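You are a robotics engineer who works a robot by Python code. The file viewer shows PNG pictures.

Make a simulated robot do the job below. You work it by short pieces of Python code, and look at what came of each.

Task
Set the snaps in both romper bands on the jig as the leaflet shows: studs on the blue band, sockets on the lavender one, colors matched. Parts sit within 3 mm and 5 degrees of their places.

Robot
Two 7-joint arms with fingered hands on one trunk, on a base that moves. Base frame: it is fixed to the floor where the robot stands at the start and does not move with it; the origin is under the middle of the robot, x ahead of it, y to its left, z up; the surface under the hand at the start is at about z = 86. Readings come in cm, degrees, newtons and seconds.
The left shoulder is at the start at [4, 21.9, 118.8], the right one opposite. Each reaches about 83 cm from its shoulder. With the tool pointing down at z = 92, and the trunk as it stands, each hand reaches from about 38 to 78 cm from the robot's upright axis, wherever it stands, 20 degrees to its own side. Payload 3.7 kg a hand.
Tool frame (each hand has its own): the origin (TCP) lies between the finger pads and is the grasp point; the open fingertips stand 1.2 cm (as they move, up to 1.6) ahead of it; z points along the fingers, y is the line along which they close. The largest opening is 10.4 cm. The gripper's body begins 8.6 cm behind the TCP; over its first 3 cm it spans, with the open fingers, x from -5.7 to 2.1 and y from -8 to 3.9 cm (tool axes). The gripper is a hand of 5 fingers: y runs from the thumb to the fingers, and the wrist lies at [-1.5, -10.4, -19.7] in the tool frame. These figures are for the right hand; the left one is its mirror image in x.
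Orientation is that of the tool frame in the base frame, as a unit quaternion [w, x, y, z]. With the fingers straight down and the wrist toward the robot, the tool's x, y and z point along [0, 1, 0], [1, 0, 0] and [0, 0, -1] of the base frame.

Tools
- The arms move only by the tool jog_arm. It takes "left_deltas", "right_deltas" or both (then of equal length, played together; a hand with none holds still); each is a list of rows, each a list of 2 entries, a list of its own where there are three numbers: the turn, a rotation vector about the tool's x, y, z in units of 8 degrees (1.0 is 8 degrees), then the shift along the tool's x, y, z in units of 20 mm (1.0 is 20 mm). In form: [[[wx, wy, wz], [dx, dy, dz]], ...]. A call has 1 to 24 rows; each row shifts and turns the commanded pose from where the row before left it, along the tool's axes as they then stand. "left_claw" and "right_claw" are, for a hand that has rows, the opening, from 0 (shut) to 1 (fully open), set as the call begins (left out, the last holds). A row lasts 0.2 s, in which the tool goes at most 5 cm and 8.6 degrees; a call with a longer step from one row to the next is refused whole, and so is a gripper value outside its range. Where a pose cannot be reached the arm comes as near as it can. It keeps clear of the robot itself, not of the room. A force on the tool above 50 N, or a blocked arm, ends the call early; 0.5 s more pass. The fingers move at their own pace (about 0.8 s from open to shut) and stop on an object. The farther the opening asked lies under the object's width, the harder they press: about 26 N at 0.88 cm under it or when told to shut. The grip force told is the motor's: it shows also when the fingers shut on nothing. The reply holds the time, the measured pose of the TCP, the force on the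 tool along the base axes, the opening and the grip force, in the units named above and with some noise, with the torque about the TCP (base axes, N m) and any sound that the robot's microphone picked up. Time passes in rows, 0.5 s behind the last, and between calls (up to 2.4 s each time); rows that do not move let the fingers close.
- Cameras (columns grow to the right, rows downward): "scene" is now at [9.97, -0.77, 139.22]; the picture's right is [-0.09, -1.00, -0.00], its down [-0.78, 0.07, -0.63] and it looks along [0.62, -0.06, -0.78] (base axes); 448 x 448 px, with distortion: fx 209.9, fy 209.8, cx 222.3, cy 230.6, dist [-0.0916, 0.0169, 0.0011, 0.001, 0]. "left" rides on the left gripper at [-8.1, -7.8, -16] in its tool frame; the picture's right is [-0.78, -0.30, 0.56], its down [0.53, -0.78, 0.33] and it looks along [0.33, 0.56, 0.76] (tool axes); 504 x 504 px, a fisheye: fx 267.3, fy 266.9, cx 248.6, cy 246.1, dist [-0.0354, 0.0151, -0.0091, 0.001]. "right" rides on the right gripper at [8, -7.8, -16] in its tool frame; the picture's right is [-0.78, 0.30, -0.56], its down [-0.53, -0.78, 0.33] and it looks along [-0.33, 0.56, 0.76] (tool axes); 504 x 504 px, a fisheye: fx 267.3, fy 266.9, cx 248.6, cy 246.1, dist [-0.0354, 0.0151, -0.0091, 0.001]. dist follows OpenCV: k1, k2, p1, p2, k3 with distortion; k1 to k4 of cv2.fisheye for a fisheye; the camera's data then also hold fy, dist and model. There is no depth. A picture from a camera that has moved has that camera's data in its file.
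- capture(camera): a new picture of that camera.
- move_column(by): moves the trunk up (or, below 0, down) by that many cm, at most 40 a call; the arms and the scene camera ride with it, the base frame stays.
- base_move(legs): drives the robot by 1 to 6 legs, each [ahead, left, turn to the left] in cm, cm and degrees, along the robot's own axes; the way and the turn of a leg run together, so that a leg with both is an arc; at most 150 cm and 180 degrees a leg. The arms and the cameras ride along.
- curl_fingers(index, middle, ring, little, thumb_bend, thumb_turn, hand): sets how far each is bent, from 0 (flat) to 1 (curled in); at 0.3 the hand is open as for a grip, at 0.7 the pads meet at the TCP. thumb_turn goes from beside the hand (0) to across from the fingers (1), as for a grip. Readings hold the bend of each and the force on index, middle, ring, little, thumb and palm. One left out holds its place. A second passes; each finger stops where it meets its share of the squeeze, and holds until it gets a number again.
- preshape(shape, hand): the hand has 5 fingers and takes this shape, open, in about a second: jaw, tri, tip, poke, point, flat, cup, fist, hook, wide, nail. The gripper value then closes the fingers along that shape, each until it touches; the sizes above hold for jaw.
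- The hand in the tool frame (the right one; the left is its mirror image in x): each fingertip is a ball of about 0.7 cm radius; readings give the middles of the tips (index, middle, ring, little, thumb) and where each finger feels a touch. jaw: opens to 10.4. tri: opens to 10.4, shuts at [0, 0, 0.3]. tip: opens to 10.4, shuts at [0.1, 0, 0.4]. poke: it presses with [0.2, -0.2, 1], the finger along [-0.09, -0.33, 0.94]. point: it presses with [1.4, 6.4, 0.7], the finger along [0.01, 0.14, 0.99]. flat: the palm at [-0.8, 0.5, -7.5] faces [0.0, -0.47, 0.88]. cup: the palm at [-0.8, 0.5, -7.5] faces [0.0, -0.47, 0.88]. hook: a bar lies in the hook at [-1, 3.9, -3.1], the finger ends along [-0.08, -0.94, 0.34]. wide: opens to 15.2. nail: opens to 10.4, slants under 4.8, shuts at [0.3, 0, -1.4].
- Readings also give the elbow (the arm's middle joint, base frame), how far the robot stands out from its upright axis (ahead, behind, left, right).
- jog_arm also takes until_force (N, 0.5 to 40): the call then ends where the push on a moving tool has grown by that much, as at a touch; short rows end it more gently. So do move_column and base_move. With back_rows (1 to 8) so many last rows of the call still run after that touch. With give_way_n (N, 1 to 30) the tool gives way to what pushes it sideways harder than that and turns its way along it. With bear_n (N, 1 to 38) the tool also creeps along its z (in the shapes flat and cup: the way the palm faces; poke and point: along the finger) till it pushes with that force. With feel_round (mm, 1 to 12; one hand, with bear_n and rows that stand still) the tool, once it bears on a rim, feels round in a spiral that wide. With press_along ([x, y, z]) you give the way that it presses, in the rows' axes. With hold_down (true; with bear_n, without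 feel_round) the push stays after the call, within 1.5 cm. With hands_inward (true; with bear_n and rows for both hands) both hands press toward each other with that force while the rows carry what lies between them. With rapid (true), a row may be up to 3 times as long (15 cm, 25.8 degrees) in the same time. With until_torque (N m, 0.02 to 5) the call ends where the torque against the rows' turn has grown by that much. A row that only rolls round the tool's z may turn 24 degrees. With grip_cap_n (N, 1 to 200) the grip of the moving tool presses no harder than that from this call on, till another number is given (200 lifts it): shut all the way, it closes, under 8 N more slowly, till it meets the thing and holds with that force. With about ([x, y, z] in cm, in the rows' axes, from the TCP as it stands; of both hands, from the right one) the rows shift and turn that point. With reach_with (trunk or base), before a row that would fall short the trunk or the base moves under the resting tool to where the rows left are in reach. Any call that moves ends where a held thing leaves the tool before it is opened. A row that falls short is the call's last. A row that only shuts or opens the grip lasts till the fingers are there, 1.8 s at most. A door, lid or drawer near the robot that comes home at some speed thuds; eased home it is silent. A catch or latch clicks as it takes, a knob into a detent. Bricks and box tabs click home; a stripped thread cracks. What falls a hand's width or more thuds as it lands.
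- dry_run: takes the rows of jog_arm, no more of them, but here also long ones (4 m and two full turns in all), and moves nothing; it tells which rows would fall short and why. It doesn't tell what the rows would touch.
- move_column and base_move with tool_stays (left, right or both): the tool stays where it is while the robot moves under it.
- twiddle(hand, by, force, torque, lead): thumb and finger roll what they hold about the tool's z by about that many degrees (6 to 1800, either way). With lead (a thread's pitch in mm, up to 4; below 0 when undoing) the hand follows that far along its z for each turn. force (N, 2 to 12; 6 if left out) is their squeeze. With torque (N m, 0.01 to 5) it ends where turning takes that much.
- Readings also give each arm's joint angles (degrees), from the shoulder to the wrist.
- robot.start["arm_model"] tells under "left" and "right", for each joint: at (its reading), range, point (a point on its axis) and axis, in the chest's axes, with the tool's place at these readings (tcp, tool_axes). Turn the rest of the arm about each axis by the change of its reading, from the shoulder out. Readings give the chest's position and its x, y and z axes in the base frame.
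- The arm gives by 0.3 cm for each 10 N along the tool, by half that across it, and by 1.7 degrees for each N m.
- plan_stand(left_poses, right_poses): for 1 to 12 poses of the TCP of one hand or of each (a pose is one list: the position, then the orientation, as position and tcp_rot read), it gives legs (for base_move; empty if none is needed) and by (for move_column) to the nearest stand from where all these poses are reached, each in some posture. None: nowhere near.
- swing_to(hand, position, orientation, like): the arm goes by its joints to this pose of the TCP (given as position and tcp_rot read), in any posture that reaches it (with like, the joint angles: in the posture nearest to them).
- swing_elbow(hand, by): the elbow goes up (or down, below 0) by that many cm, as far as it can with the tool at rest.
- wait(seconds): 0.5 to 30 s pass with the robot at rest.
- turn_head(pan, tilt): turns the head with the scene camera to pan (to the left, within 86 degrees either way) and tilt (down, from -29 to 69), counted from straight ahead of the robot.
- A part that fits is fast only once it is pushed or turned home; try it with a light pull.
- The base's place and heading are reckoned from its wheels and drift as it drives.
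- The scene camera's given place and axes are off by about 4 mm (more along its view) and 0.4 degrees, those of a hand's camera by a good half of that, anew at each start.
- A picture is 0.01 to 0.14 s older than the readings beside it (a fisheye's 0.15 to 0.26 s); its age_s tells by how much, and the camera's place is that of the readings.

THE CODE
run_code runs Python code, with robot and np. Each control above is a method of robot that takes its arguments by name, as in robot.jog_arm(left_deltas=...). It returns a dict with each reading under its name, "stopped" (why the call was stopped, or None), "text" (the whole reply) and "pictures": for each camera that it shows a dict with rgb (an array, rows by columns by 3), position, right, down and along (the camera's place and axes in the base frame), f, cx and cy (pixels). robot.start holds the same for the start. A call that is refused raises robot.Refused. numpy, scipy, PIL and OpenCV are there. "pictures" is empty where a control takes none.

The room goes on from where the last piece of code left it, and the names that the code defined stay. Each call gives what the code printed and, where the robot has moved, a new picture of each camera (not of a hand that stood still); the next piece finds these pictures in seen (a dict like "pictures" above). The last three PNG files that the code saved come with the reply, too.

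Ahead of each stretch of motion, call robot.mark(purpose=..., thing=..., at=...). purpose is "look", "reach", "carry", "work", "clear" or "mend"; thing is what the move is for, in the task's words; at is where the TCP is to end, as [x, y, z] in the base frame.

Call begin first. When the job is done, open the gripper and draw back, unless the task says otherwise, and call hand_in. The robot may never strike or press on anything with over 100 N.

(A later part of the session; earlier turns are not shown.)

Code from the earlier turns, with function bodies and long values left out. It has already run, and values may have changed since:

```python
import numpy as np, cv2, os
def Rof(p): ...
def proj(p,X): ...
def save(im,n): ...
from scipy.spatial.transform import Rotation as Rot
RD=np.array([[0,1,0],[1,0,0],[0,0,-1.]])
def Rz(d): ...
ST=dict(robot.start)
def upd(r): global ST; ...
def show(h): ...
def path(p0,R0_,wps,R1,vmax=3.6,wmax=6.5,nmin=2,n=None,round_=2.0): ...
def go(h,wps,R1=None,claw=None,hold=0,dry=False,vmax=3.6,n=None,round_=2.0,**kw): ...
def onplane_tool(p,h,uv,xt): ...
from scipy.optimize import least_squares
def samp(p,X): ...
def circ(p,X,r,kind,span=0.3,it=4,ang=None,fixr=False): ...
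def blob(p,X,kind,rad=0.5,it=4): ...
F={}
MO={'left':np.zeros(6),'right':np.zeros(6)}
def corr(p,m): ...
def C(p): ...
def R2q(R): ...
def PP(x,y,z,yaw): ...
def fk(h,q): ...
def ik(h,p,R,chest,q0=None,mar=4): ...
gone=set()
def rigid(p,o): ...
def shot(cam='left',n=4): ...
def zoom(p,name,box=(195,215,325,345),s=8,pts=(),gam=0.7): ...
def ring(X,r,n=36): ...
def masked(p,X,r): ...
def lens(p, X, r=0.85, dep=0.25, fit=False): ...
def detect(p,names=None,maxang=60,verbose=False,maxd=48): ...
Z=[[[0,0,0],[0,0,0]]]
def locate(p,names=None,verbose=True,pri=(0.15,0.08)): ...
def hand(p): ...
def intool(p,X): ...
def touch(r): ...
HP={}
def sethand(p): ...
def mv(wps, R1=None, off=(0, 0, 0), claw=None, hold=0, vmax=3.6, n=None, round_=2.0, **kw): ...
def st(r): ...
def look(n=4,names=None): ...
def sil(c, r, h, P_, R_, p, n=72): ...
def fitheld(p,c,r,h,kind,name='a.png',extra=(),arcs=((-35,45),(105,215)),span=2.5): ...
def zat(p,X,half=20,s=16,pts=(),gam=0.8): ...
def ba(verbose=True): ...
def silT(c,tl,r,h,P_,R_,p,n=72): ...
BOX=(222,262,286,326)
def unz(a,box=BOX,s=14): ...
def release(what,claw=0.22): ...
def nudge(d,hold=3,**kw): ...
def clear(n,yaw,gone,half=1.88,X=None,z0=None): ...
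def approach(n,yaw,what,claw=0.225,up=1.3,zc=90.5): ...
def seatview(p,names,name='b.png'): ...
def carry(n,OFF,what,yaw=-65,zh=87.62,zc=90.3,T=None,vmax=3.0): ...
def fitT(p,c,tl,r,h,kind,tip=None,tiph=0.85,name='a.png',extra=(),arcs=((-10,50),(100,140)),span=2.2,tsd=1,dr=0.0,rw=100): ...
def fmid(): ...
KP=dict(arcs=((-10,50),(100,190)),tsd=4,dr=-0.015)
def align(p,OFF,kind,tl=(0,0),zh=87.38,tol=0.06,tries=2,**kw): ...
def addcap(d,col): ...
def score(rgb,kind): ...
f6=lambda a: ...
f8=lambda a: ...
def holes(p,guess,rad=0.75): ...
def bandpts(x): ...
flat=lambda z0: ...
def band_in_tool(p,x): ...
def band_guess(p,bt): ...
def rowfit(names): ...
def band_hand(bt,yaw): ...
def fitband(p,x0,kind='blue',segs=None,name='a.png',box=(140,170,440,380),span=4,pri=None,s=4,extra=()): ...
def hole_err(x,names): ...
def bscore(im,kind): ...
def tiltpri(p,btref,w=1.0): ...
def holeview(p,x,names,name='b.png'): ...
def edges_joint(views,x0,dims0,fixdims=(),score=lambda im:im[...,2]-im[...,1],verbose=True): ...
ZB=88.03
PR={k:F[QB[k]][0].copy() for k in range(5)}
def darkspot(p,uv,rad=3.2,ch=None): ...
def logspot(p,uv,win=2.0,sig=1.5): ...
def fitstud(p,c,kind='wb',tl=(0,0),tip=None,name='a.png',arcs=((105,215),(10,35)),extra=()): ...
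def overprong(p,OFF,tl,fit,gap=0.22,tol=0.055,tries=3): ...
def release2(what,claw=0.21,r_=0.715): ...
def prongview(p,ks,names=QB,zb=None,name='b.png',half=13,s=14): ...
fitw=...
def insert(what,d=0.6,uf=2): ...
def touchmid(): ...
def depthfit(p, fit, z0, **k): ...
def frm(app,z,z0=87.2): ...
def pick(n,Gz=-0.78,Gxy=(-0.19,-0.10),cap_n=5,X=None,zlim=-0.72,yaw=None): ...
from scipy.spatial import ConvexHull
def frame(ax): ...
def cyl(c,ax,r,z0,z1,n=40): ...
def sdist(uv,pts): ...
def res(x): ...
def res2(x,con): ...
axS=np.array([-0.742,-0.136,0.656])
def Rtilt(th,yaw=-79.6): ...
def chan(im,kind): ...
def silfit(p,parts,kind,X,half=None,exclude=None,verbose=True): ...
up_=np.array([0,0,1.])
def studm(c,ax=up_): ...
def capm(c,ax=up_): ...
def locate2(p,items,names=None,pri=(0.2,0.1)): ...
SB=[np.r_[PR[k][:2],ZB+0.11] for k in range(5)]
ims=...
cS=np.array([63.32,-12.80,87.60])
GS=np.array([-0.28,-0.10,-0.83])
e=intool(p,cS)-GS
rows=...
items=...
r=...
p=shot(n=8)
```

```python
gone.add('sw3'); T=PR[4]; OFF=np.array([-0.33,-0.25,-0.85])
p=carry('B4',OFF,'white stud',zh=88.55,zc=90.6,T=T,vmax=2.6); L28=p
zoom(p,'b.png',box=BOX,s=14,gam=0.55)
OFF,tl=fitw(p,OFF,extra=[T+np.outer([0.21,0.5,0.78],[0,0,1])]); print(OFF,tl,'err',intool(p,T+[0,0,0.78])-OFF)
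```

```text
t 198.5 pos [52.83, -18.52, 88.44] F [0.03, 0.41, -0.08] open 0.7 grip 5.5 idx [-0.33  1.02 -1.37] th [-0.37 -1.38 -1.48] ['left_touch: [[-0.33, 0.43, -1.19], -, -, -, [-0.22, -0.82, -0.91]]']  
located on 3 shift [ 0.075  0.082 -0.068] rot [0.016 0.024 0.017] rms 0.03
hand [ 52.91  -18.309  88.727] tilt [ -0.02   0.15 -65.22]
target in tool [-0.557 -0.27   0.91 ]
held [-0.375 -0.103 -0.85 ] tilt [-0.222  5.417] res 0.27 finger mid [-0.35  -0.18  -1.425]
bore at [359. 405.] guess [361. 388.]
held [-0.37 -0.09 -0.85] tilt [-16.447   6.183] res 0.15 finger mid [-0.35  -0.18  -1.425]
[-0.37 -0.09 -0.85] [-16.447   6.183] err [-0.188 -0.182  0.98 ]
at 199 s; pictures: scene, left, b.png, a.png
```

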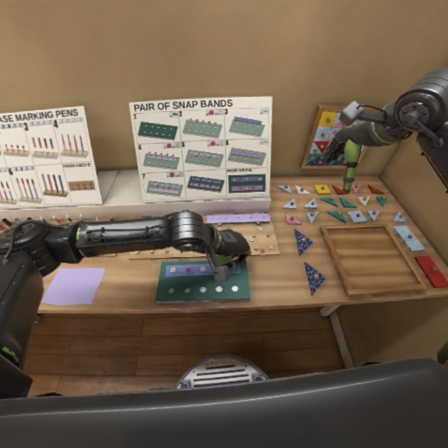

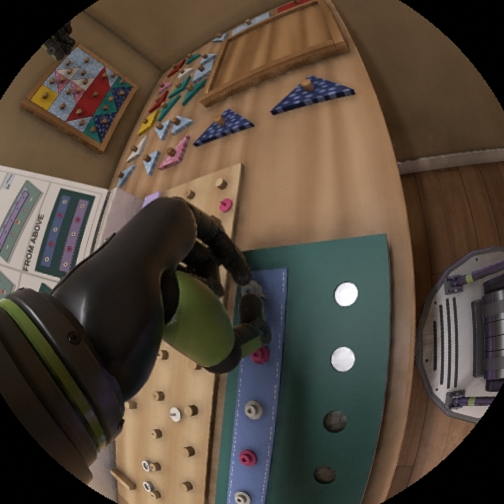

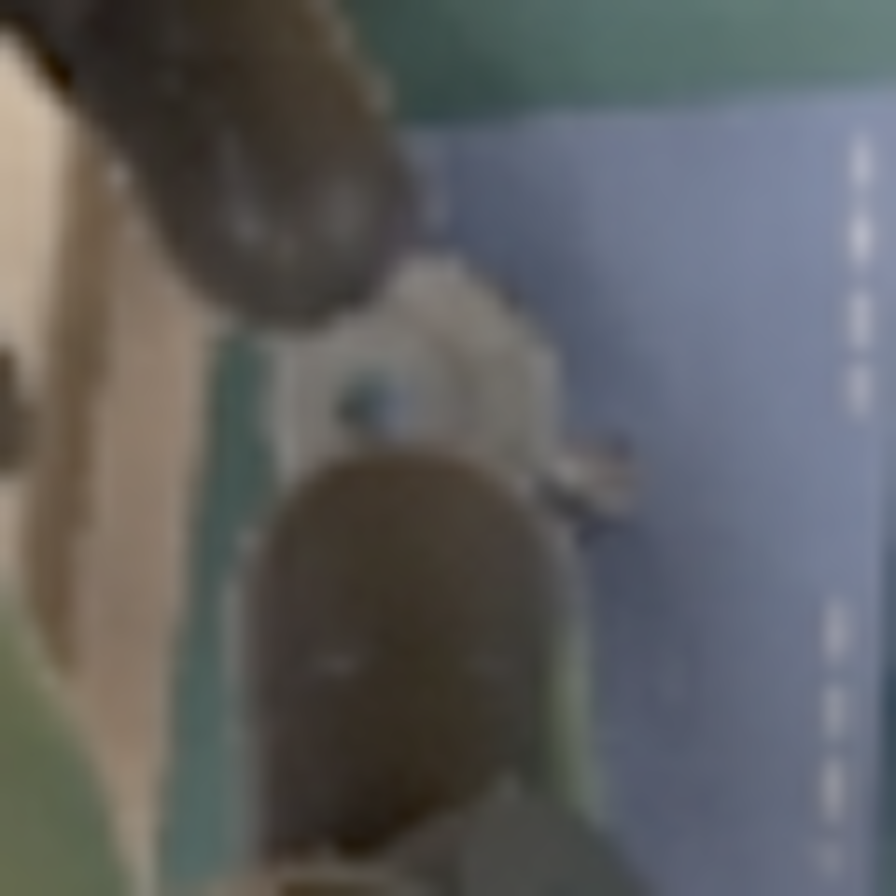

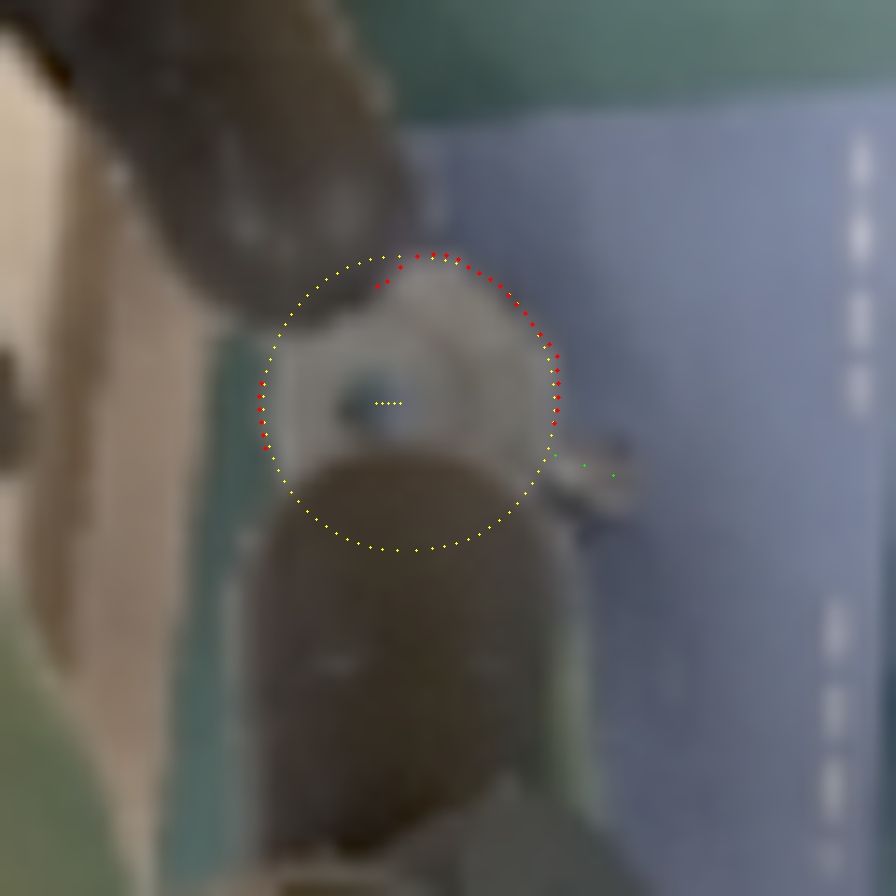

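```python
itB=[('B%d'%k,SB[k],studm(SB[k]),'pink' if k%2 else 'w',0.4,None) for k in (1,2)]
U=locate2(p,itB,pri=(0.15,0.08))
def fitw2(p,c,tl=(-16,8),name='a.png',extra=(),tipz=None):
    c1,t1=fitT(p,c,tl,0.70,0.22,'wb',arcs=((115,215),(10,35)),tsd=1,name=None)
    if tipz is None: return fitT(p,c1,t1,0.70,0.22,'wb',arcs=((115,215),(10,35)),tsd=1,name=name,extra=extra,tiph=0.515)
    return fitT(p,c1,t1,0.70,0.22,'wb',arcs=((115,215),(10,35)),tsd=5,name=name,extra=extra,tip=unz(tipz),tiph=0.515)
OFF,tl=fitw2(p,[-0.47,-0.19,-1.05],tipz=(375,402),extra=[T+np.outer([0.21,0.5,0.78],[0,0,1])])
tms=[]
print(touchmid(), 'err',intool(p,T+[0,0,0.78])-OFF)
```

```text
shift [ 0.077  0.074 -0.08 ] rot [0.011 0.018 0.041]
{'F3': [-0.01, -0.1], 'F4': [-0.07, -0.0], 'cw3': [-0.03, -0.08], 'B1': [0.44, 0.49], 'B2': [0.09, 0.87]}
hand [ 52.915 -18.315  88.716]
held [-0.477 -0.187 -1.05 ] tilt [-16.107   8.151] res 0.15 finger mid [-0.35  -0.18  -1.425]
held [-0.477 -0.186 -1.05 ] tilt [-18.331   9.636] res 0.12 finger mid [-0.35  -0.18  -1.425]
[-0.275 -0.195 -1.05 ] err [-0.083 -0.093  1.169]
at 199 s; pictures: a.png
```

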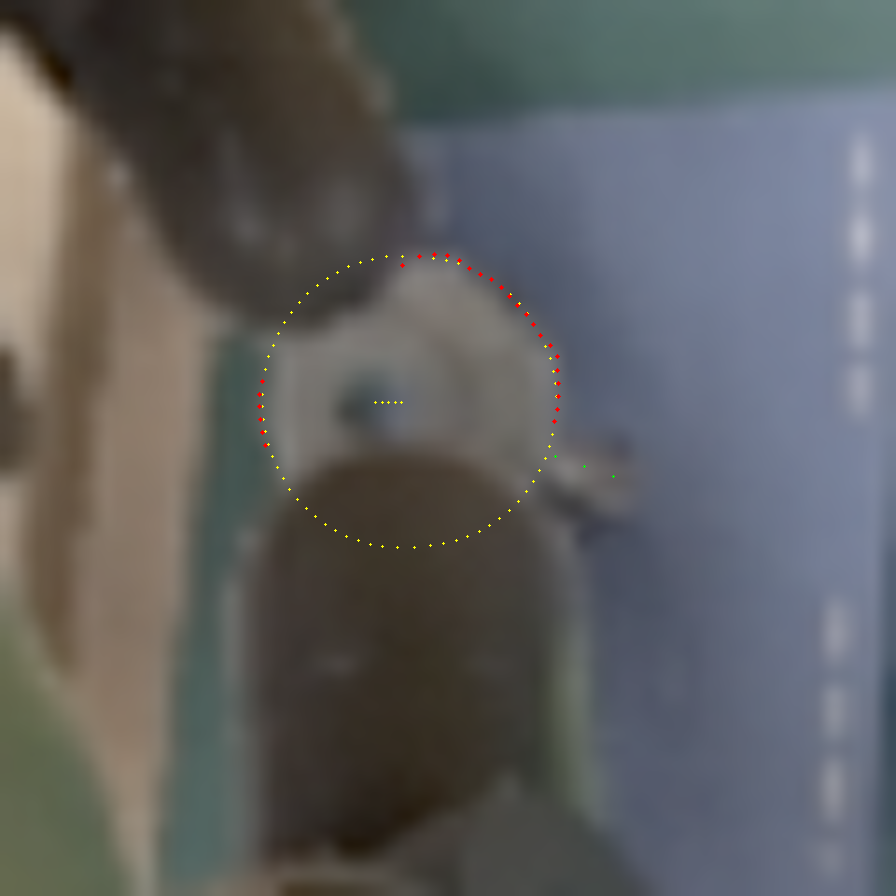

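```python
T=PR[4]+np.array([-0.012,0.027,0]); print(T)
R1=HP['R']@Rot.from_rotvec([4,-8,0],degrees=True).as_matrix()
mv([T+[0,0,0.78+0.26]],R1,OFF,hold=3,n=3)
p=shot(n=8); U=locate2(p,itB,pri=(0.15,0.08))
OFF,tl=fitw2(p,OFF,tl=tl,extra=[T+np.outer([0.21,0.5,0.78],[0,0,1])])
S=HP['p']+HP['R']@OFF; print('err base',T+[0,0,0.78]-S,touchmid())
```

```text
[ 52.277 -18.269  87.818]
t 199.8 pos [52.64, -18.37, 87.49] F [-0.12, -0.01, 0.05] open 0.71 grip 4.4 idx [-0.33  1.02 -1.37] th [-0.37 -1.38 -1.48] ['left_touch: [[-0.31, 0.53, -1.24], -, -, -, [-0.2, -0.8, -0.95]]']  
shift [ 0.014 -0.065 -0.07 ] rot [ 0.016 -0.001 -0.   ]
{'F1': [-0.15, 0.13], 'F2': [0.03, -0.1], 'F3': [0.02, -0.13], 'F4': [-0.07, 0.04], 'cw3': [-0.02, -0.12], 'B1': [0.55, 0.57], 'B2': [0.31, 0.85]}
hand [ 52.662 -18.234  87.756]
held [-0.491 -0.202 -1.05 ] tilt [-18.304   9.464] res 0.17 finger mid [-0.35  -0.18  -1.425]
held [-0.491 -0.203 -1.05 ] tilt [-18.277   9.29 ] res 0.17 finger mid [-0.35  -0.18  -1.425]
err base [-0.029 -0.016 -0.279] [-0.255 -0.135 -1.095]
at 200 s; pictures: scene, left, a.png
```

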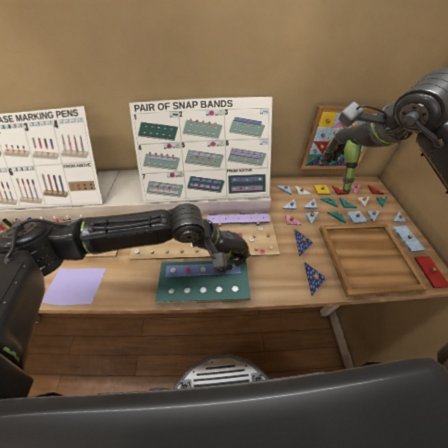

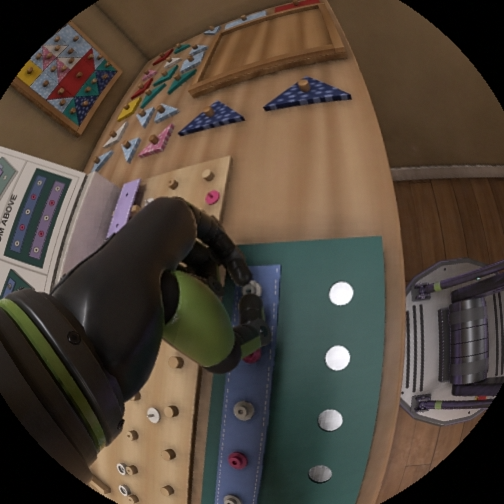

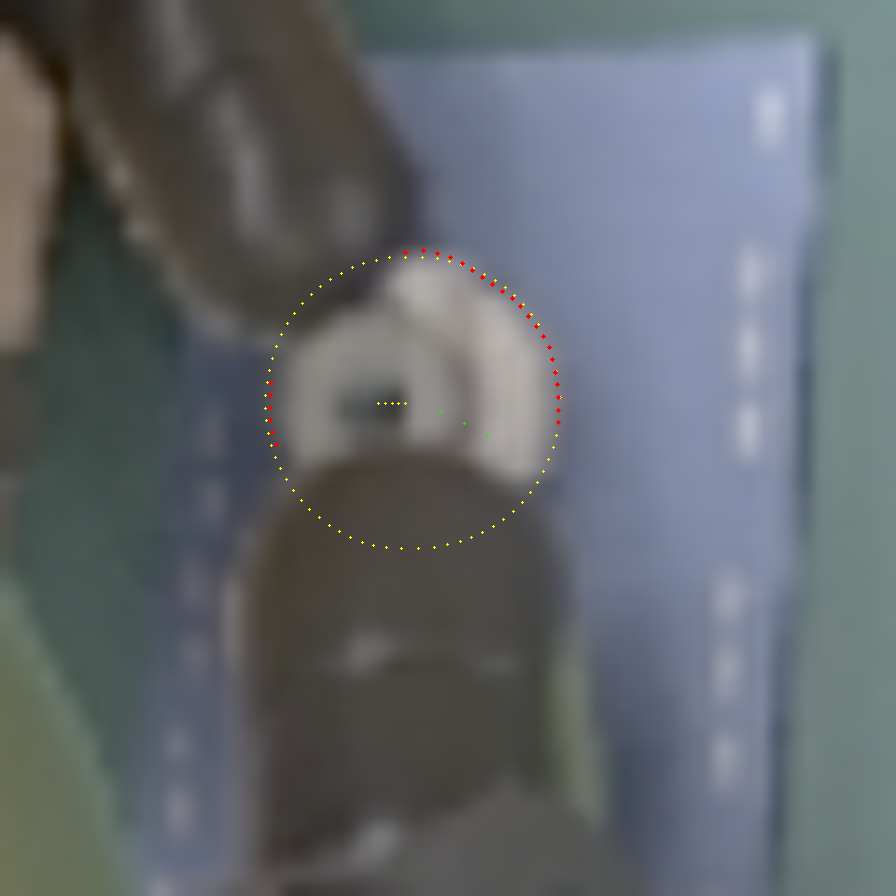

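```python
def insert2(what,d=0.6,uf=2,lat=(0,0)):
    robot.mark(purpose='work',thing=what,at=[float(v) for v in np.array(ST['left_position'])-[0,0,d]])
    R=HP['R']; rows=[[[0,0,0],[float(v) for v in R.T@np.array([lat[0]*(k==0),lat[1]*(k==0),-d/4])/2]] for k in range(4)]
    r=upd(robot.jog_arm(left_deltas=rows+Z*2,until_force=uf)); st(r)
    return 'heard:' in r['text'] and 'snap' in r['text'].split('heard:')[-1]
sn=insert2('white stud',0.62,lat=(-0.02,-0.01)); print(sn)
if sn: p=release2('white stud')
else:
    p=shot(n=8); U=locate2(p,itB,pri=(0.15,0.08))
    OFF2,tl2=fitw2(p,OFF,tl=tl,extra=[T+np.outer([0.21,0.5,0.78],[0,0,1])]); print('err base',T+[0,0,0.78]-(HP['p']+HP['R']@OFF2))
```

```text
t 201.1 pos [52.67, -18.36, 87.23] F [0.0, 0.3, 0.7] open 0.75 grip 5.0 idx [-0.34  0.89 -1.39] th [-0.37 -1.38 -1.48] ['left_touch: [[-0.28, 0.61, -1.2], -, -, -, [-0.17, -0.84, -0.91]]'] STOP stopped in row 4 (left hand): the force on the tool changed by as much as was asked; the commanded pose now lies on the row's line, as far along as the tool got
False
shift [0.016 0.13  0.15 ] rot [-0.058  0.027 -0.025]
{'F1': [-0.13, -0.02], 'F2': [0.14, -0.1], 'F3': [-0.05, -0.07], 'hl3': [-0.0, -0.45], 'F4': [-0.14, 0.14], 'cw3': [0.01, -0.03], 'B1': [0.66, 0.57], 'B2': [0.19, 0.88]}
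hand [ 52.637 -18.254  87.514]
held [-0.478 -0.177 -1.05 ] tilt [-18.253   9.129] res 0.15 finger mid [-0.355 -0.245 -1.435]
held [-0.478 -0.177 -1.05 ] tilt [-18.231   8.966] res 0.14 finger mid [-0.355 -0.245 -1.435]
err base [-0.025  0.023 -0.033]
at 201 s; pictures: scene, a.png
```

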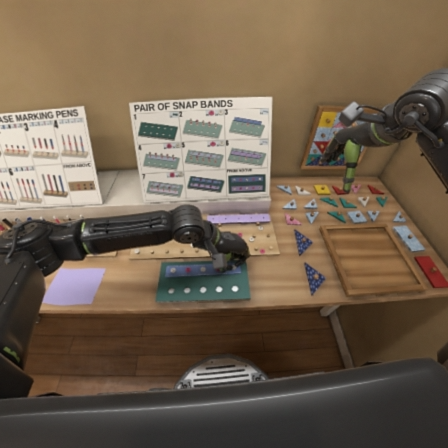

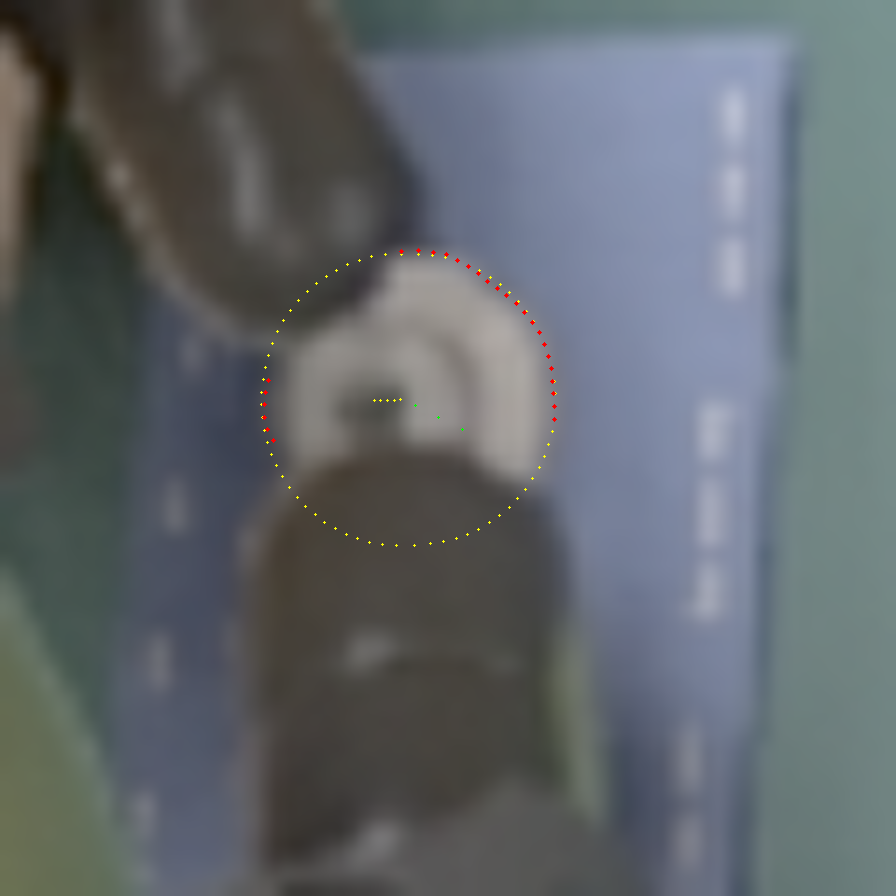

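```python
print(ST['left_moment'],ST['left_finger forces'])
dn=[float(v) for v in HP['R'].T@[0,0,-1]]
r=upd(robot.jog_arm(left_deltas=Z*5,bear_n=3,press_along=dn)); st(r); print(r['text'])
p=shot(n=8); U=locate2(p,itB,pri=(0.15,0.08))
OFF2,tl2=fitw2(p,OFF,tl=tl,extra=[T+np.outer([0.21,0.5,0.78],[0,0,1])]); print('err base',T+[0,0,0.78]-(HP['p']+HP['R']@OFF2))
```

```text
[0.0, -0.01, 0.02] [5.3, 0.0, 0.0, 0.0, 5.1, 0.1]
t 202.2 pos [52.69, -18.38, 87.18] F [-0.13, 0.11, 2.26] open 0.75 grip 5.4 idx [-0.37  0.85 -1.55] th [-0.37 -1.38 -1.48] ['left_touch: [[-0.26, 0.73, -1.08], -, -, -, [-0.31, -0.81, -0.86]]']  
t: 202.2
left_position: [52.69, -18.38, 87.18]
left_tcp_rot: [-0.019, 0.973, 0.216, -0.077]
left_wrist_force: [-0.7, -0.5, 4.2]
left_mean force: [-0.13, 0.11, 2.26]
left_moment: [-0.08, -0.06, -0.01]
left_opening: 0.75
left_finger_force: 5.4
left_shape: nail
left_bend: [0.75, 1.0, 1.0, 1.0, 0.5, 1.0]
left_finger forces: [8.2, 0.0, 0.0, 0.0, 5.9, 0.0]
left_fingertips: [[-0.37, 0.85, -1.55], [0.94, -0.19, -5.73], [2.59, -0.49, -6.36], [3.62, -0.66, -6.86], [-0.37, -1.38, -1.48]]
left_touch: [[-0.26, 0.73, -1.08], -, -, -, [-0.31, -0.81, -0.86]]
left_joint angles: [72.5, 23.4, -91.5, 105.0, 68.5, -52.4, 21.5]
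left_elbow: [46.49, 20.3, 109.93]
right_position: [63.14, -43.68, 110.45]
right_tcp_rot: [-0.001, 0.707, 0.707, 0.0]
right_wrist_force: [-0.5, 0.3, 0.3]
right_mean force: [-0.09, -0.14, 0.05]
right_moment: [0.01, 0.01, 0.03]
right_opening: 10.37
right_finger_force: 0.1
right_shape: jaw
right_bend: [0.3, 0.3, 0.3, 0.3, 0.3, 0.97]
right_finger forces: [0.0, 0.0, 0.1, 0.1, 0.0, 0.0]
right_fingertips: [[0.58, 5.8, 0.26], [-1.1, 5.91, 0.45], [-2.91, 5.86, 0.0], [-4.31, 5.75, -1.92], [0.02, -5.91, 0.18]]
right_joint angles: [69.1, 61.7, -40.2, 111.5, -113.8, 94.4, -142.4]
right_elbow: [34.0, -61.36, 114.69]
left joints allow a turn about the tool's z of: [170.0, -160.0]
trunk travel left (down, up): [-42.6, 4.5]
robot x, y, heading: [14.14, -12.16, -0.1]
stands out: [56.5, 32.5, 38.2, 57.2]
chest position: [14.52, -12.55, 118.96]
chest axes: [[1.0, 0.0023, -0.002], [-0.0023, 1.0, 0.0015], [0.002, -0.0015, 1.0]]
head pan, tilt: [-5.1, 51.0]
shift [-0.087  0.126 -0.051] rot [ 0.042 -0.018 -0.043]
{'F1': [-0.15, 0.14], 'F2': [0.08, -0.15], 'F3': [-0.01, -0.27], 'hl3': [0.76, -0.02], 'F4': [-0.08, 0.1], 'cw3': [-0.17, -0.02], 'B1': [0.44, 0.62], 'B2': [0.21, 0.76]}
hand [ 52.647 -18.277  87.41 ]
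held [-0.479 -0.187 -1.05 ] tilt [-18.27    9.144] res 0.13 finger mid [-0.37  -0.265 -1.515]
held [-0.479 -0.187 -1.05 ] tilt [-18.264   8.997] res 0.13 finger mid [-0.37  -0.265 -1.515]
err base [-0.03   0.044  0.07 ]
at 202 s; pictures: scene, a.png
```

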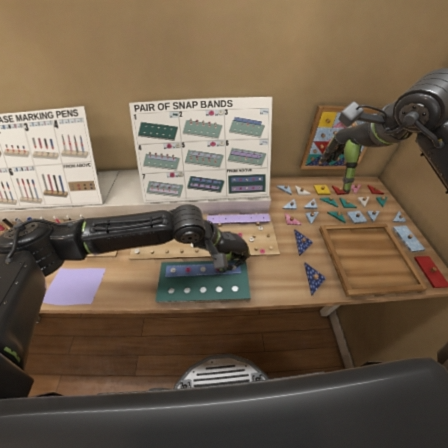

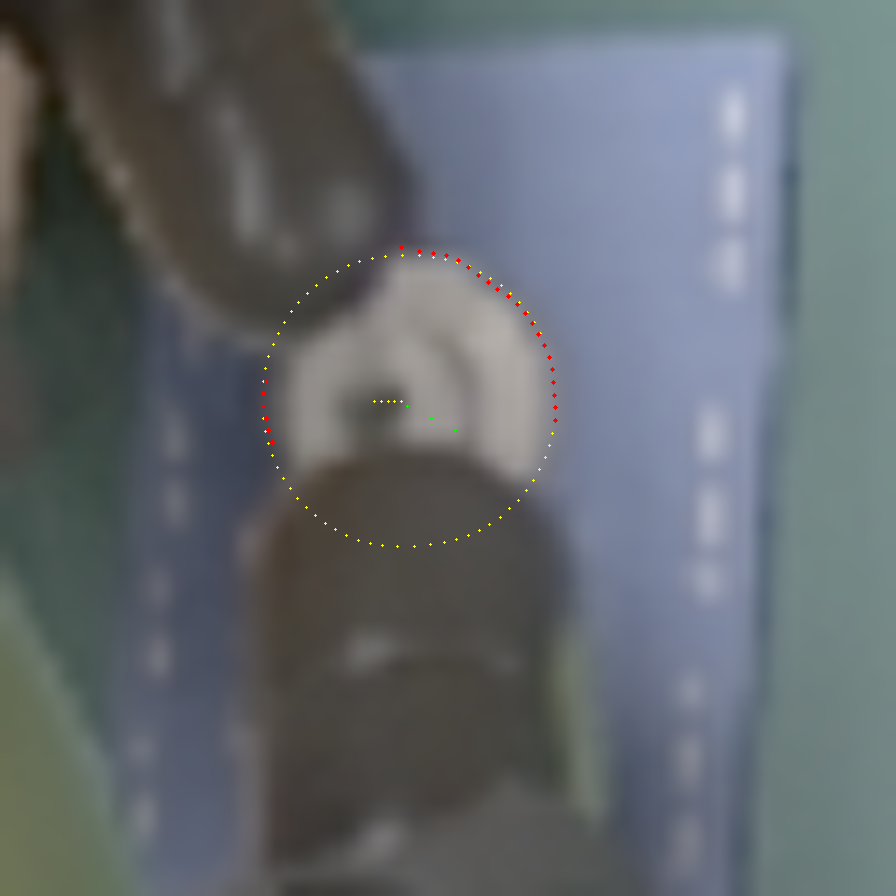

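```python
r=upd(robot.jog_arm(left_deltas=Z*3,left_claw=0.125)); st(r)
p=shot(n=8); U=locate2(p,itB,pri=(0.15,0.08))
zoom(p,'a.png',box=BOX,s=14,pts=studm(SB[4]),gam=0.55)
```

```text
t 203.6 pos [52.62, -18.4, 87.2] F [-0.14, -0.06, 2.25] open 1.34 grip 0.0 idx [-0.24  1.1  -1.42] th [-0.34 -1.6  -1.5 ] ['left_touch: [[-0.29, 1.34, -0.77], -, -, -, -]']  
shift [-0.081  0.109  0.014] rot [-0.023  0.017 -0.025]
{'F1': [-0.09, 0.04], 'F2': [0.09, -0.05], 'F3': [-0.04, -0.2], 'hl3': [0.05, -0.18], 'F4': [-0.16, 0.13], 'cw3': [-0.02, -0.04], 'B1': [0.56, 0.66], 'B2': [0.23, 0.94]}
hand [ 52.645 -18.233  87.436]
at 204 s; pictures: scene, left, a.png
```

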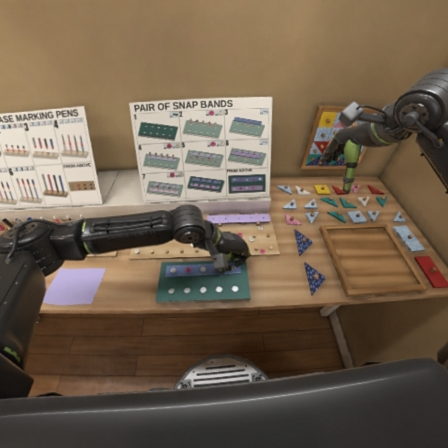

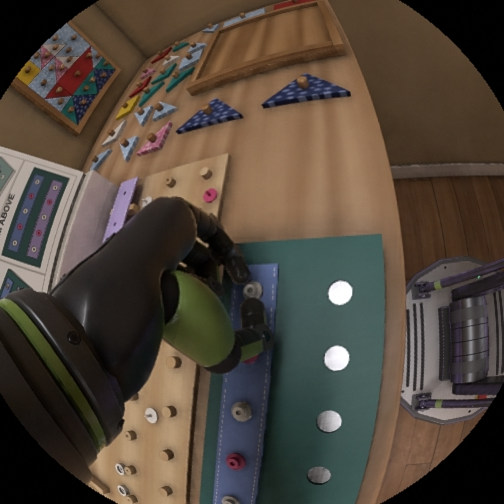

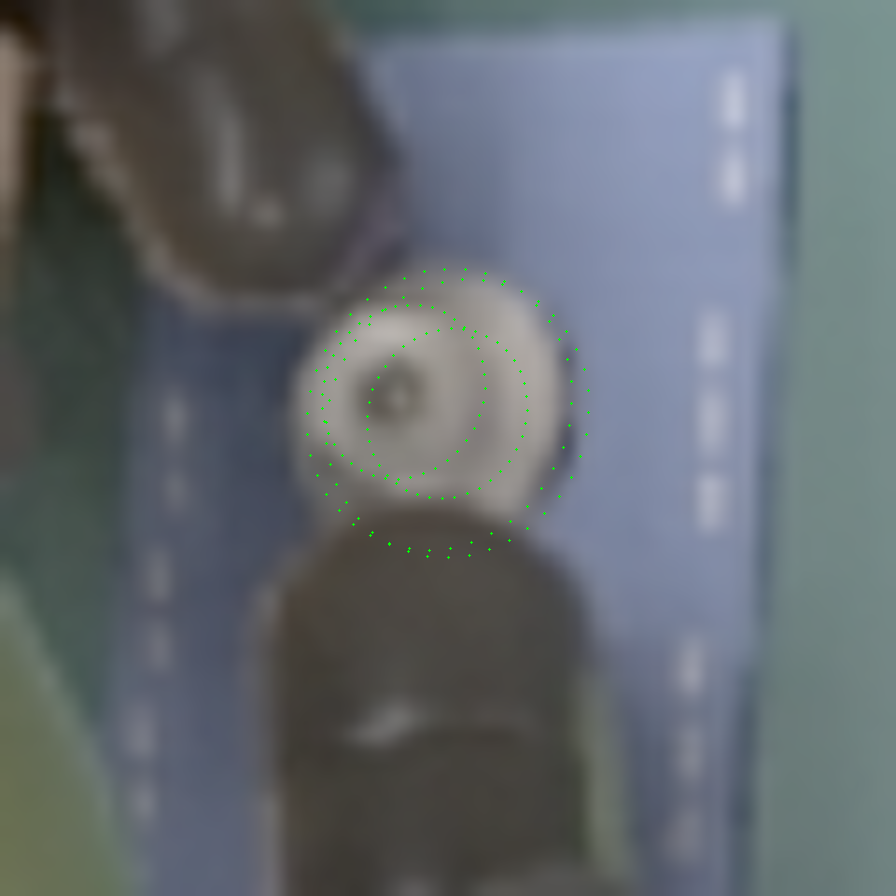

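```python
PP=np.array([-0.24,-0.1,-0.7]); S4=np.r_[T[:2],88.87]
robot.mark(purpose='work',thing='white stud',at=[float(v) for v in S4-(Rz(-65)@RD)@PP])
s=HP['p']+HP['R']@PP
mv([s+[0,0,0.75],S4+[0,0,0.35]],Rz(-65)@RD,PP,n=3,round_=0.4,hold=1)
r=upd(robot.jog_arm(left_deltas=Z*3,left_claw=0.0,grip_cap_n=5)); st(r)
p=shot(n=6); U=locate2(p,itB,pri=(0.15,0.08)); print('nub top in tool',intool(p,S4),fmid())
zoom(p,'a.png',box=BOX,s=14,pts=studm(SB[4]+[0,0,0.18]),gam=0.55)
```

```text
t 204.8 pos [52.57, -18.48, 88.11] F [0.2, 0.6, 0.5] open 1.34 grip 0.1 idx [-0.28  1.38 -1.33] th [-0.35 -1.53 -1.53] []  
t 206.3 pos [52.57, -18.47, 88.12] F [0.29, -0.02, 0.19] open 0.0 grip 5.1 idx [-0.51  0.31 -1.41] th [-0.33 -0.62 -1.41] []  
shift [ 0.008  0.093 -0.091] rot [-0.011  0.012 -0.005]
{'F3': [-0.03, -0.11], 'F4': [-0.01, 0.04], 'cw3': [-0.05, -0.16], 'B1': [0.25, 0.41], 'B2': [0.07, 0.77]}
hand [ 52.49  -18.342  88.41 ]
nub top in tool [-0.161 -0.155 -0.46 ] [-0.42  -0.155 -1.41 ]
at 206 s; pictures: scene, left, a.png
```

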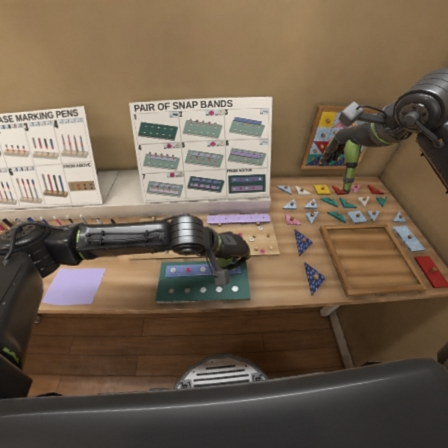

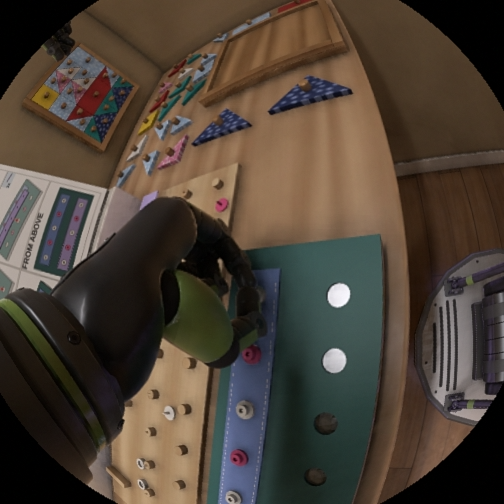

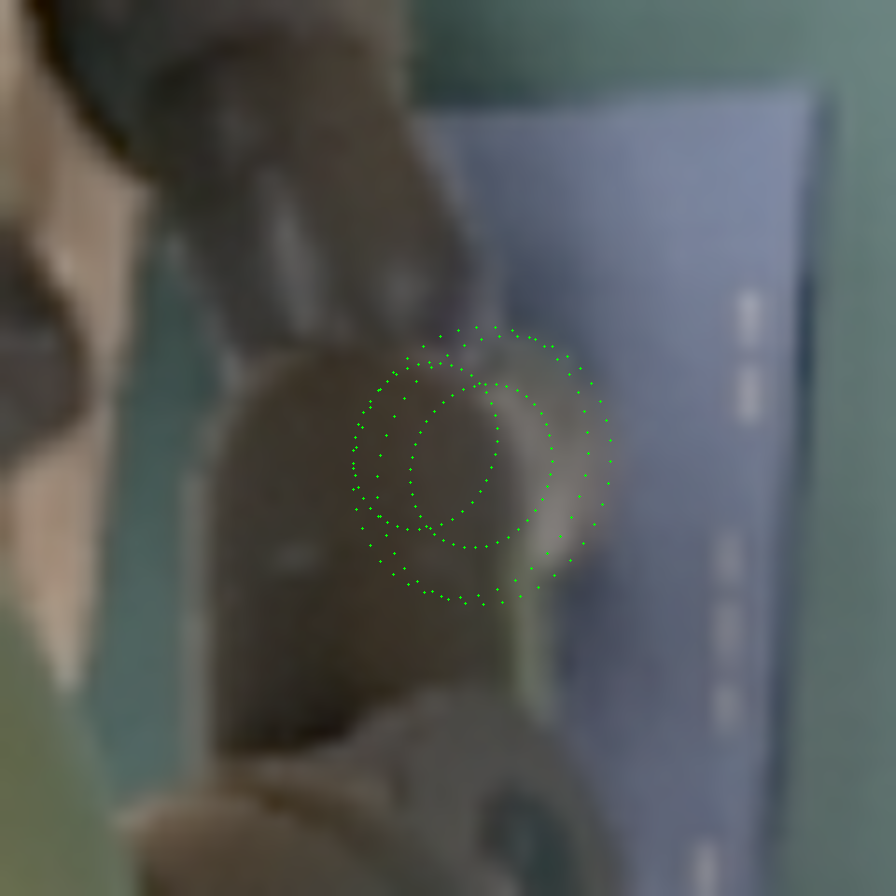

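```python
sn=insert2('white stud',0.75,uf=5); print(sn, ST['left_finger forces'])
p=shot(n=6); U=locate2(p,itB,pri=(0.15,0.08)); print('nub top in tool',intool(p,S4),fmid())
zoom(p,'a.png',box=BOX,s=14,pts=studm(SB[4]),gam=0.55)
```

```text
t 207.8 pos [52.48, -18.4, 87.81] F [-0.7, -0.1, 1.1] open 0.0 grip 5.1 idx [-0.51  0.31 -1.41] th [-0.25 -0.7  -1.62] ['heard: snap'] STOP stopped in row 5 (left hand): the force on the tool changed by as much as was asked; the commanded pose now lies on the row's line, as far along as the tool got
True [0.0, 0.0, 0.0, 0.1, 0.0, 0.0]
shift [0.06  0.138 0.003] rot [0.01  0.009 0.059]
{'F3': [0.01, -0.15], 'F4': [-0.08, 0.01], 'cw3': [0.03, -0.06], 'B1': [0.3, 0.58], 'B2': [-0.07, 0.87]}
hand [ 52.507 -18.349  88.089]
nub top in tool [-0.174 -0.168 -0.781] [-0.38  -0.195 -1.515]
at 208 s; pictures: scene, left, a.png
```

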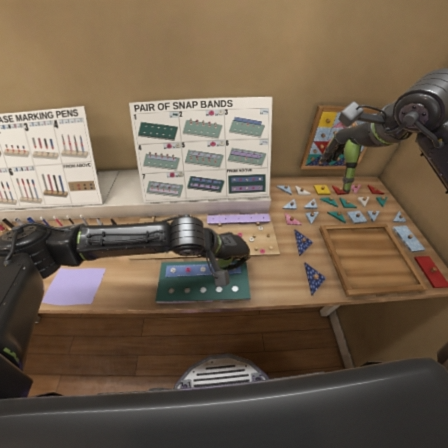

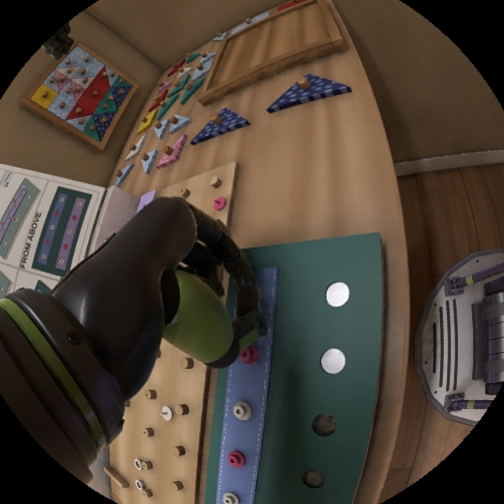

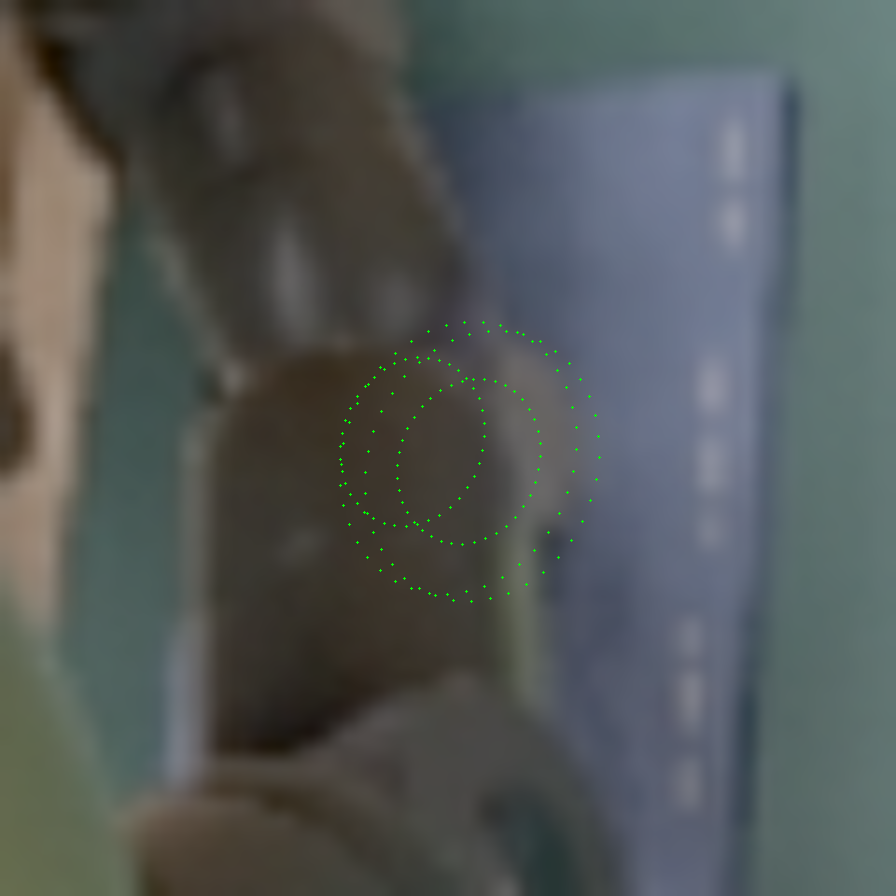

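```python
L29=p
for n in ['cw6','cp4','cp3','cw3','cw1']:
    print(n,[(y,round(float(clear(n,y,gone)),2)) for y in range(-125,45,5) if clear(n,y,gone)>-0.0])
print(KP)
print([ (k,np.round(F[k][0],2)) for k in F if k[0] in 'FBq'])
```

```text
cw6 [(-95, 0.02), (-90, 0.13), (-85, 0.24), (-80, 0.34), (-75, 0.44), (-70, 0.28), (-65, 0.07)]
cp4 [(-50, 0.1), (-45, 0.25), (-40, 0.41), (-35, 0.57), (-30, 0.74), (-25, 0.9), (-20, 0.99), (-15, 0.9), (-10, 0.81), (-5, 0.72), (0, 0.62), (5, 0.52), (10, 0.43), (15, 0.33), (20, 0.24), (25, 0.08)]
cp3 [(-115, 0.06), (-110, 0.22), (-105, 0.31), (-100, 0.41), (-95, 0.5), (-90, 0.29), (-85, 0.03), (-45, 0.02)]
cw3 [(-110, 0.19), (-105, 0.48), (-100, 0.77), (-95, 1.0), (-90, 0.76), (-85, 0.48), (-80, 0.21)]
cw1 [(-125, 1.62), (-120, 1.73), (-115, 1.67), (-110, 1.56), (-105, 1.48), (-100, 1.43), (-95, 1.4), (-90, 1.4), (-85, 1.44), (-80, 1.5), (-75, 1.59), (-70, 1.53), (-65, 1.38), (-60, 1.24), (-55, 1.09), (-50, 0.96), (-45, 0.83), (-40, 0.71), (-35, 0.61), (-30, 0.52), (-25, 0.45), (-20, 0.41), (-15, 0.38), (-10, 0.37), (-5, 0.39), (0, 0.42), (5, 0.47), (10, 0.54), (15, 0.64), (20, 0.74), (25, 0.86), (30, 1.0), (35, 1.13), (40, 1.28)]
{'arcs': ((-10, 50), (100, 190)), 'tsd': 4, 'dr': -0.015}
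[('B0', array([53.11, -1.62, 87.65])), ('F0', array([47.34, -1.32, 87.65])), ('B1', array([52.89, -5.79, 87.65])), ('F1', array([47.13, -5.49, 87.65])), ('B2', array([52.69, -9.95, 87.65])), ('F2', array([46.92, -9.66, 87.65])), ('B3', array([ 52.47, -14.13,  87.65])), ('F3', array([ 46.71, -13.83,  87.65])), ('B4', array([ 52.26, -18.3 ,  87.65])), ('F4', array([ 46.5 , -18.  ,  87.65])), ('qB0', array([53.17, -1.62, 87.81])), ('qB1', array([52.92, -5.8 , 87.82])), ('qB2', array([52.69, -9.95, 87.82])), ('qB3', array([ 52.5 , -14.17,  87.82])), ('qB4', array([ 52.29, -18.3 ,  87.82]))]
at 208 s; pictures: none, as the robot has not moved
```

```python
p=approach('cw6',-75,'white cap',up=1.7,claw=0.215); L30=p
X=F['cw6'][0]; print(circ(C(p),X,0.77,'white',span=0.4,it=5))
save(zat(p,X,half=40,s=11,pts=[ring(X,0.75)]),'a.png')
```

```text
t 210.0 pos [66.81, -29.09, 87.86] F [0.19, -0.09, 0.08] open 2.18 grip 0.1 idx [-0.2   1.77 -1.3 ] th [-0.27 -1.87 -1.52] []  
located on 7 shift [-0.062  0.176  0.018] rot [-0.041  0.013  0.02 ] rms 0.16
hand [ 66.724 -28.852  88.072] tilt [  0.07  -0.1  -75.05]
part in tool [-0.179  0.005  0.851]
(array([ 66.576, -28.917,  87.221]), np.float64(0.7553041073880374), 0.014317019757243012)
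at 210 s; pictures: scene, left, a.png
```

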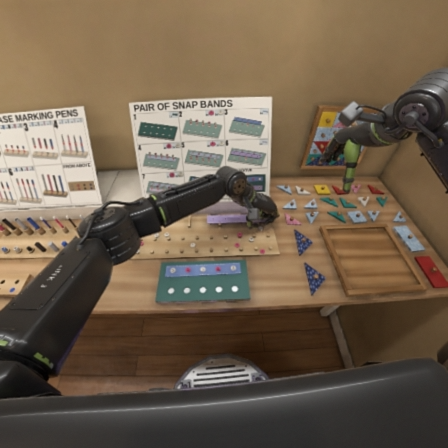

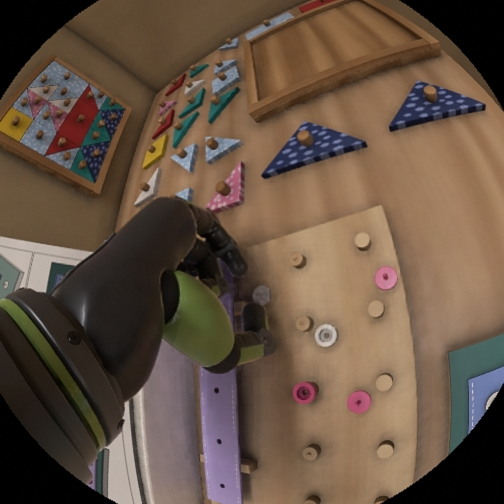

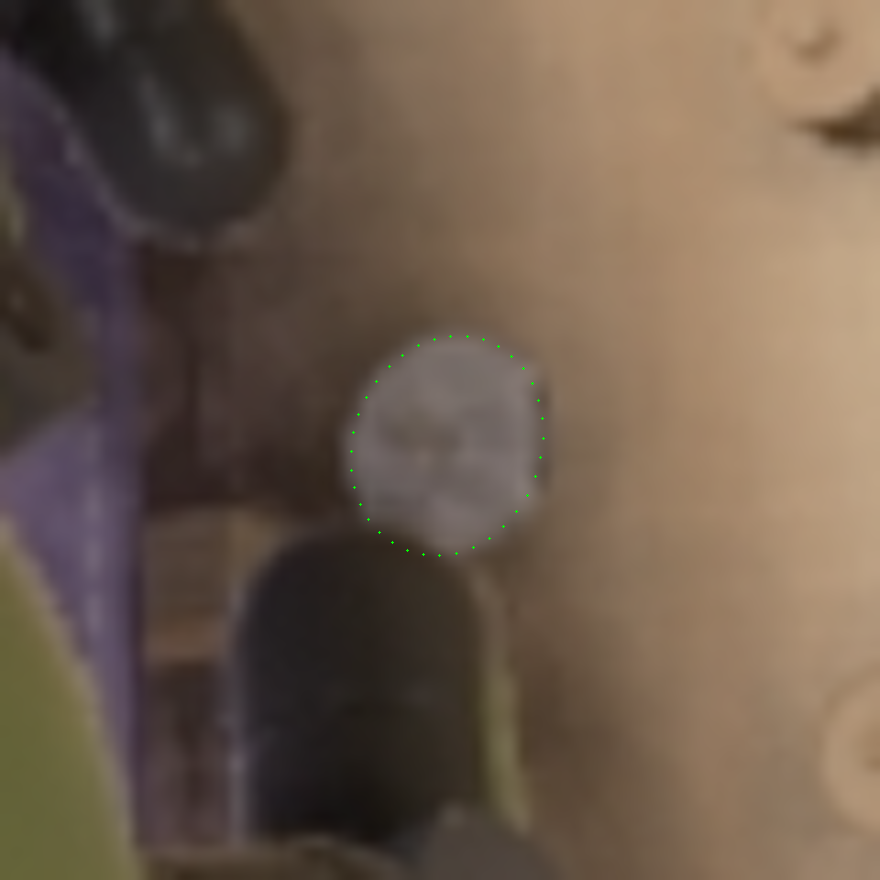

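```python
p,ok=pick('cw6'); print(ok)
if ok:
    T=F['F4'][0]; OFF=np.array([-0.2,fmid()[1]-0.04,-0.8])
    p=carry('F4',OFF,'white cap')
    OFF,tl=fitT(p,OFF,[0,0],0.75,0.22,'white',extra=[ring(T+[0,0,.125],0.8)]); print('err',intool(p,T)-OFF,touchmid())
```

```text
t 211.1 pos [66.92, -29.08, 86.07] F [0.4, -0.5, 0.1] open 2.18 grip 0.0 idx [-0.2   1.77 -1.3 ] th [-0.27 -1.87 -1.52] []  
t 212.4 pos [66.87, -29.22, 86.08] F [0.17, 0.13, 2.74] open 2.29 grip 0.0 idx [-0.31  1.84 -1.42] th [-0.22 -1.9  -1.5 ] ['left_touch: [[-0.63, 1.44, -0.69], -, -, -, [-0.19, -1.88, -0.66]]']  
located on 7 shift [-0.037  0.165 -0.058] rot [-0.039  0.03  -0.01 ] rms 0.27
hand [ 66.77  -28.931  86.343] tilt [ -0.02  -0.15 -74.89]
before closing [-0.2   -0.081 -0.879]
t 213.9 pos [66.89, -29.24, 86.2] F [0.35, -0.8, 3.2] open 0.95 grip 4.9 idx [-0.37  1.15 -1.41] th [-0.24 -1.43 -1.47] ['left_touch: [[-0.33, 0.81, -0.76], -, -, -, [-0.23, -0.81, -0.95]]']  
located on 7 shift [-0.115  0.119 -0.009] rot [-0.085  0.003 -0.125] rms 0.28
hand [ 66.824 -28.939  86.346] tilt [  0.01  -0.12 -74.84]
part was at [-0.249 -0.104 -0.876]
True
t 217.7 pos [46.71, -18.11, 87.3] F [-0.08, 0.31, 0.21] open 0.89 grip 5.1 idx [-0.46  1.11 -1.33] th [-0.24 -1.43 -1.47] ['left_touch: [[-0.17, 0.59, -0.73], -, -, -, [-0.05, -0.93, -0.83]]']  
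located on 2 shift [ 0.067  0.152 -0.088] rot [-0.005 -0.01  -0.026] rms 0.05
hand [ 46.704 -18.135  87.628] tilt [ -0.21   0.11 -65.53]
target in tool [-0.13  -0.203 -0.026]
held [-0.31  -0.198 -0.8  ] tilt [-0.074  0.002] res 0.17 finger mid [-0.35 -0.16 -1.4 ]
err [ 0.18  -0.005  0.774] [-0.11 -0.17 -0.78]
at 218 s; pictures: scene, left, c.png, a.png
```

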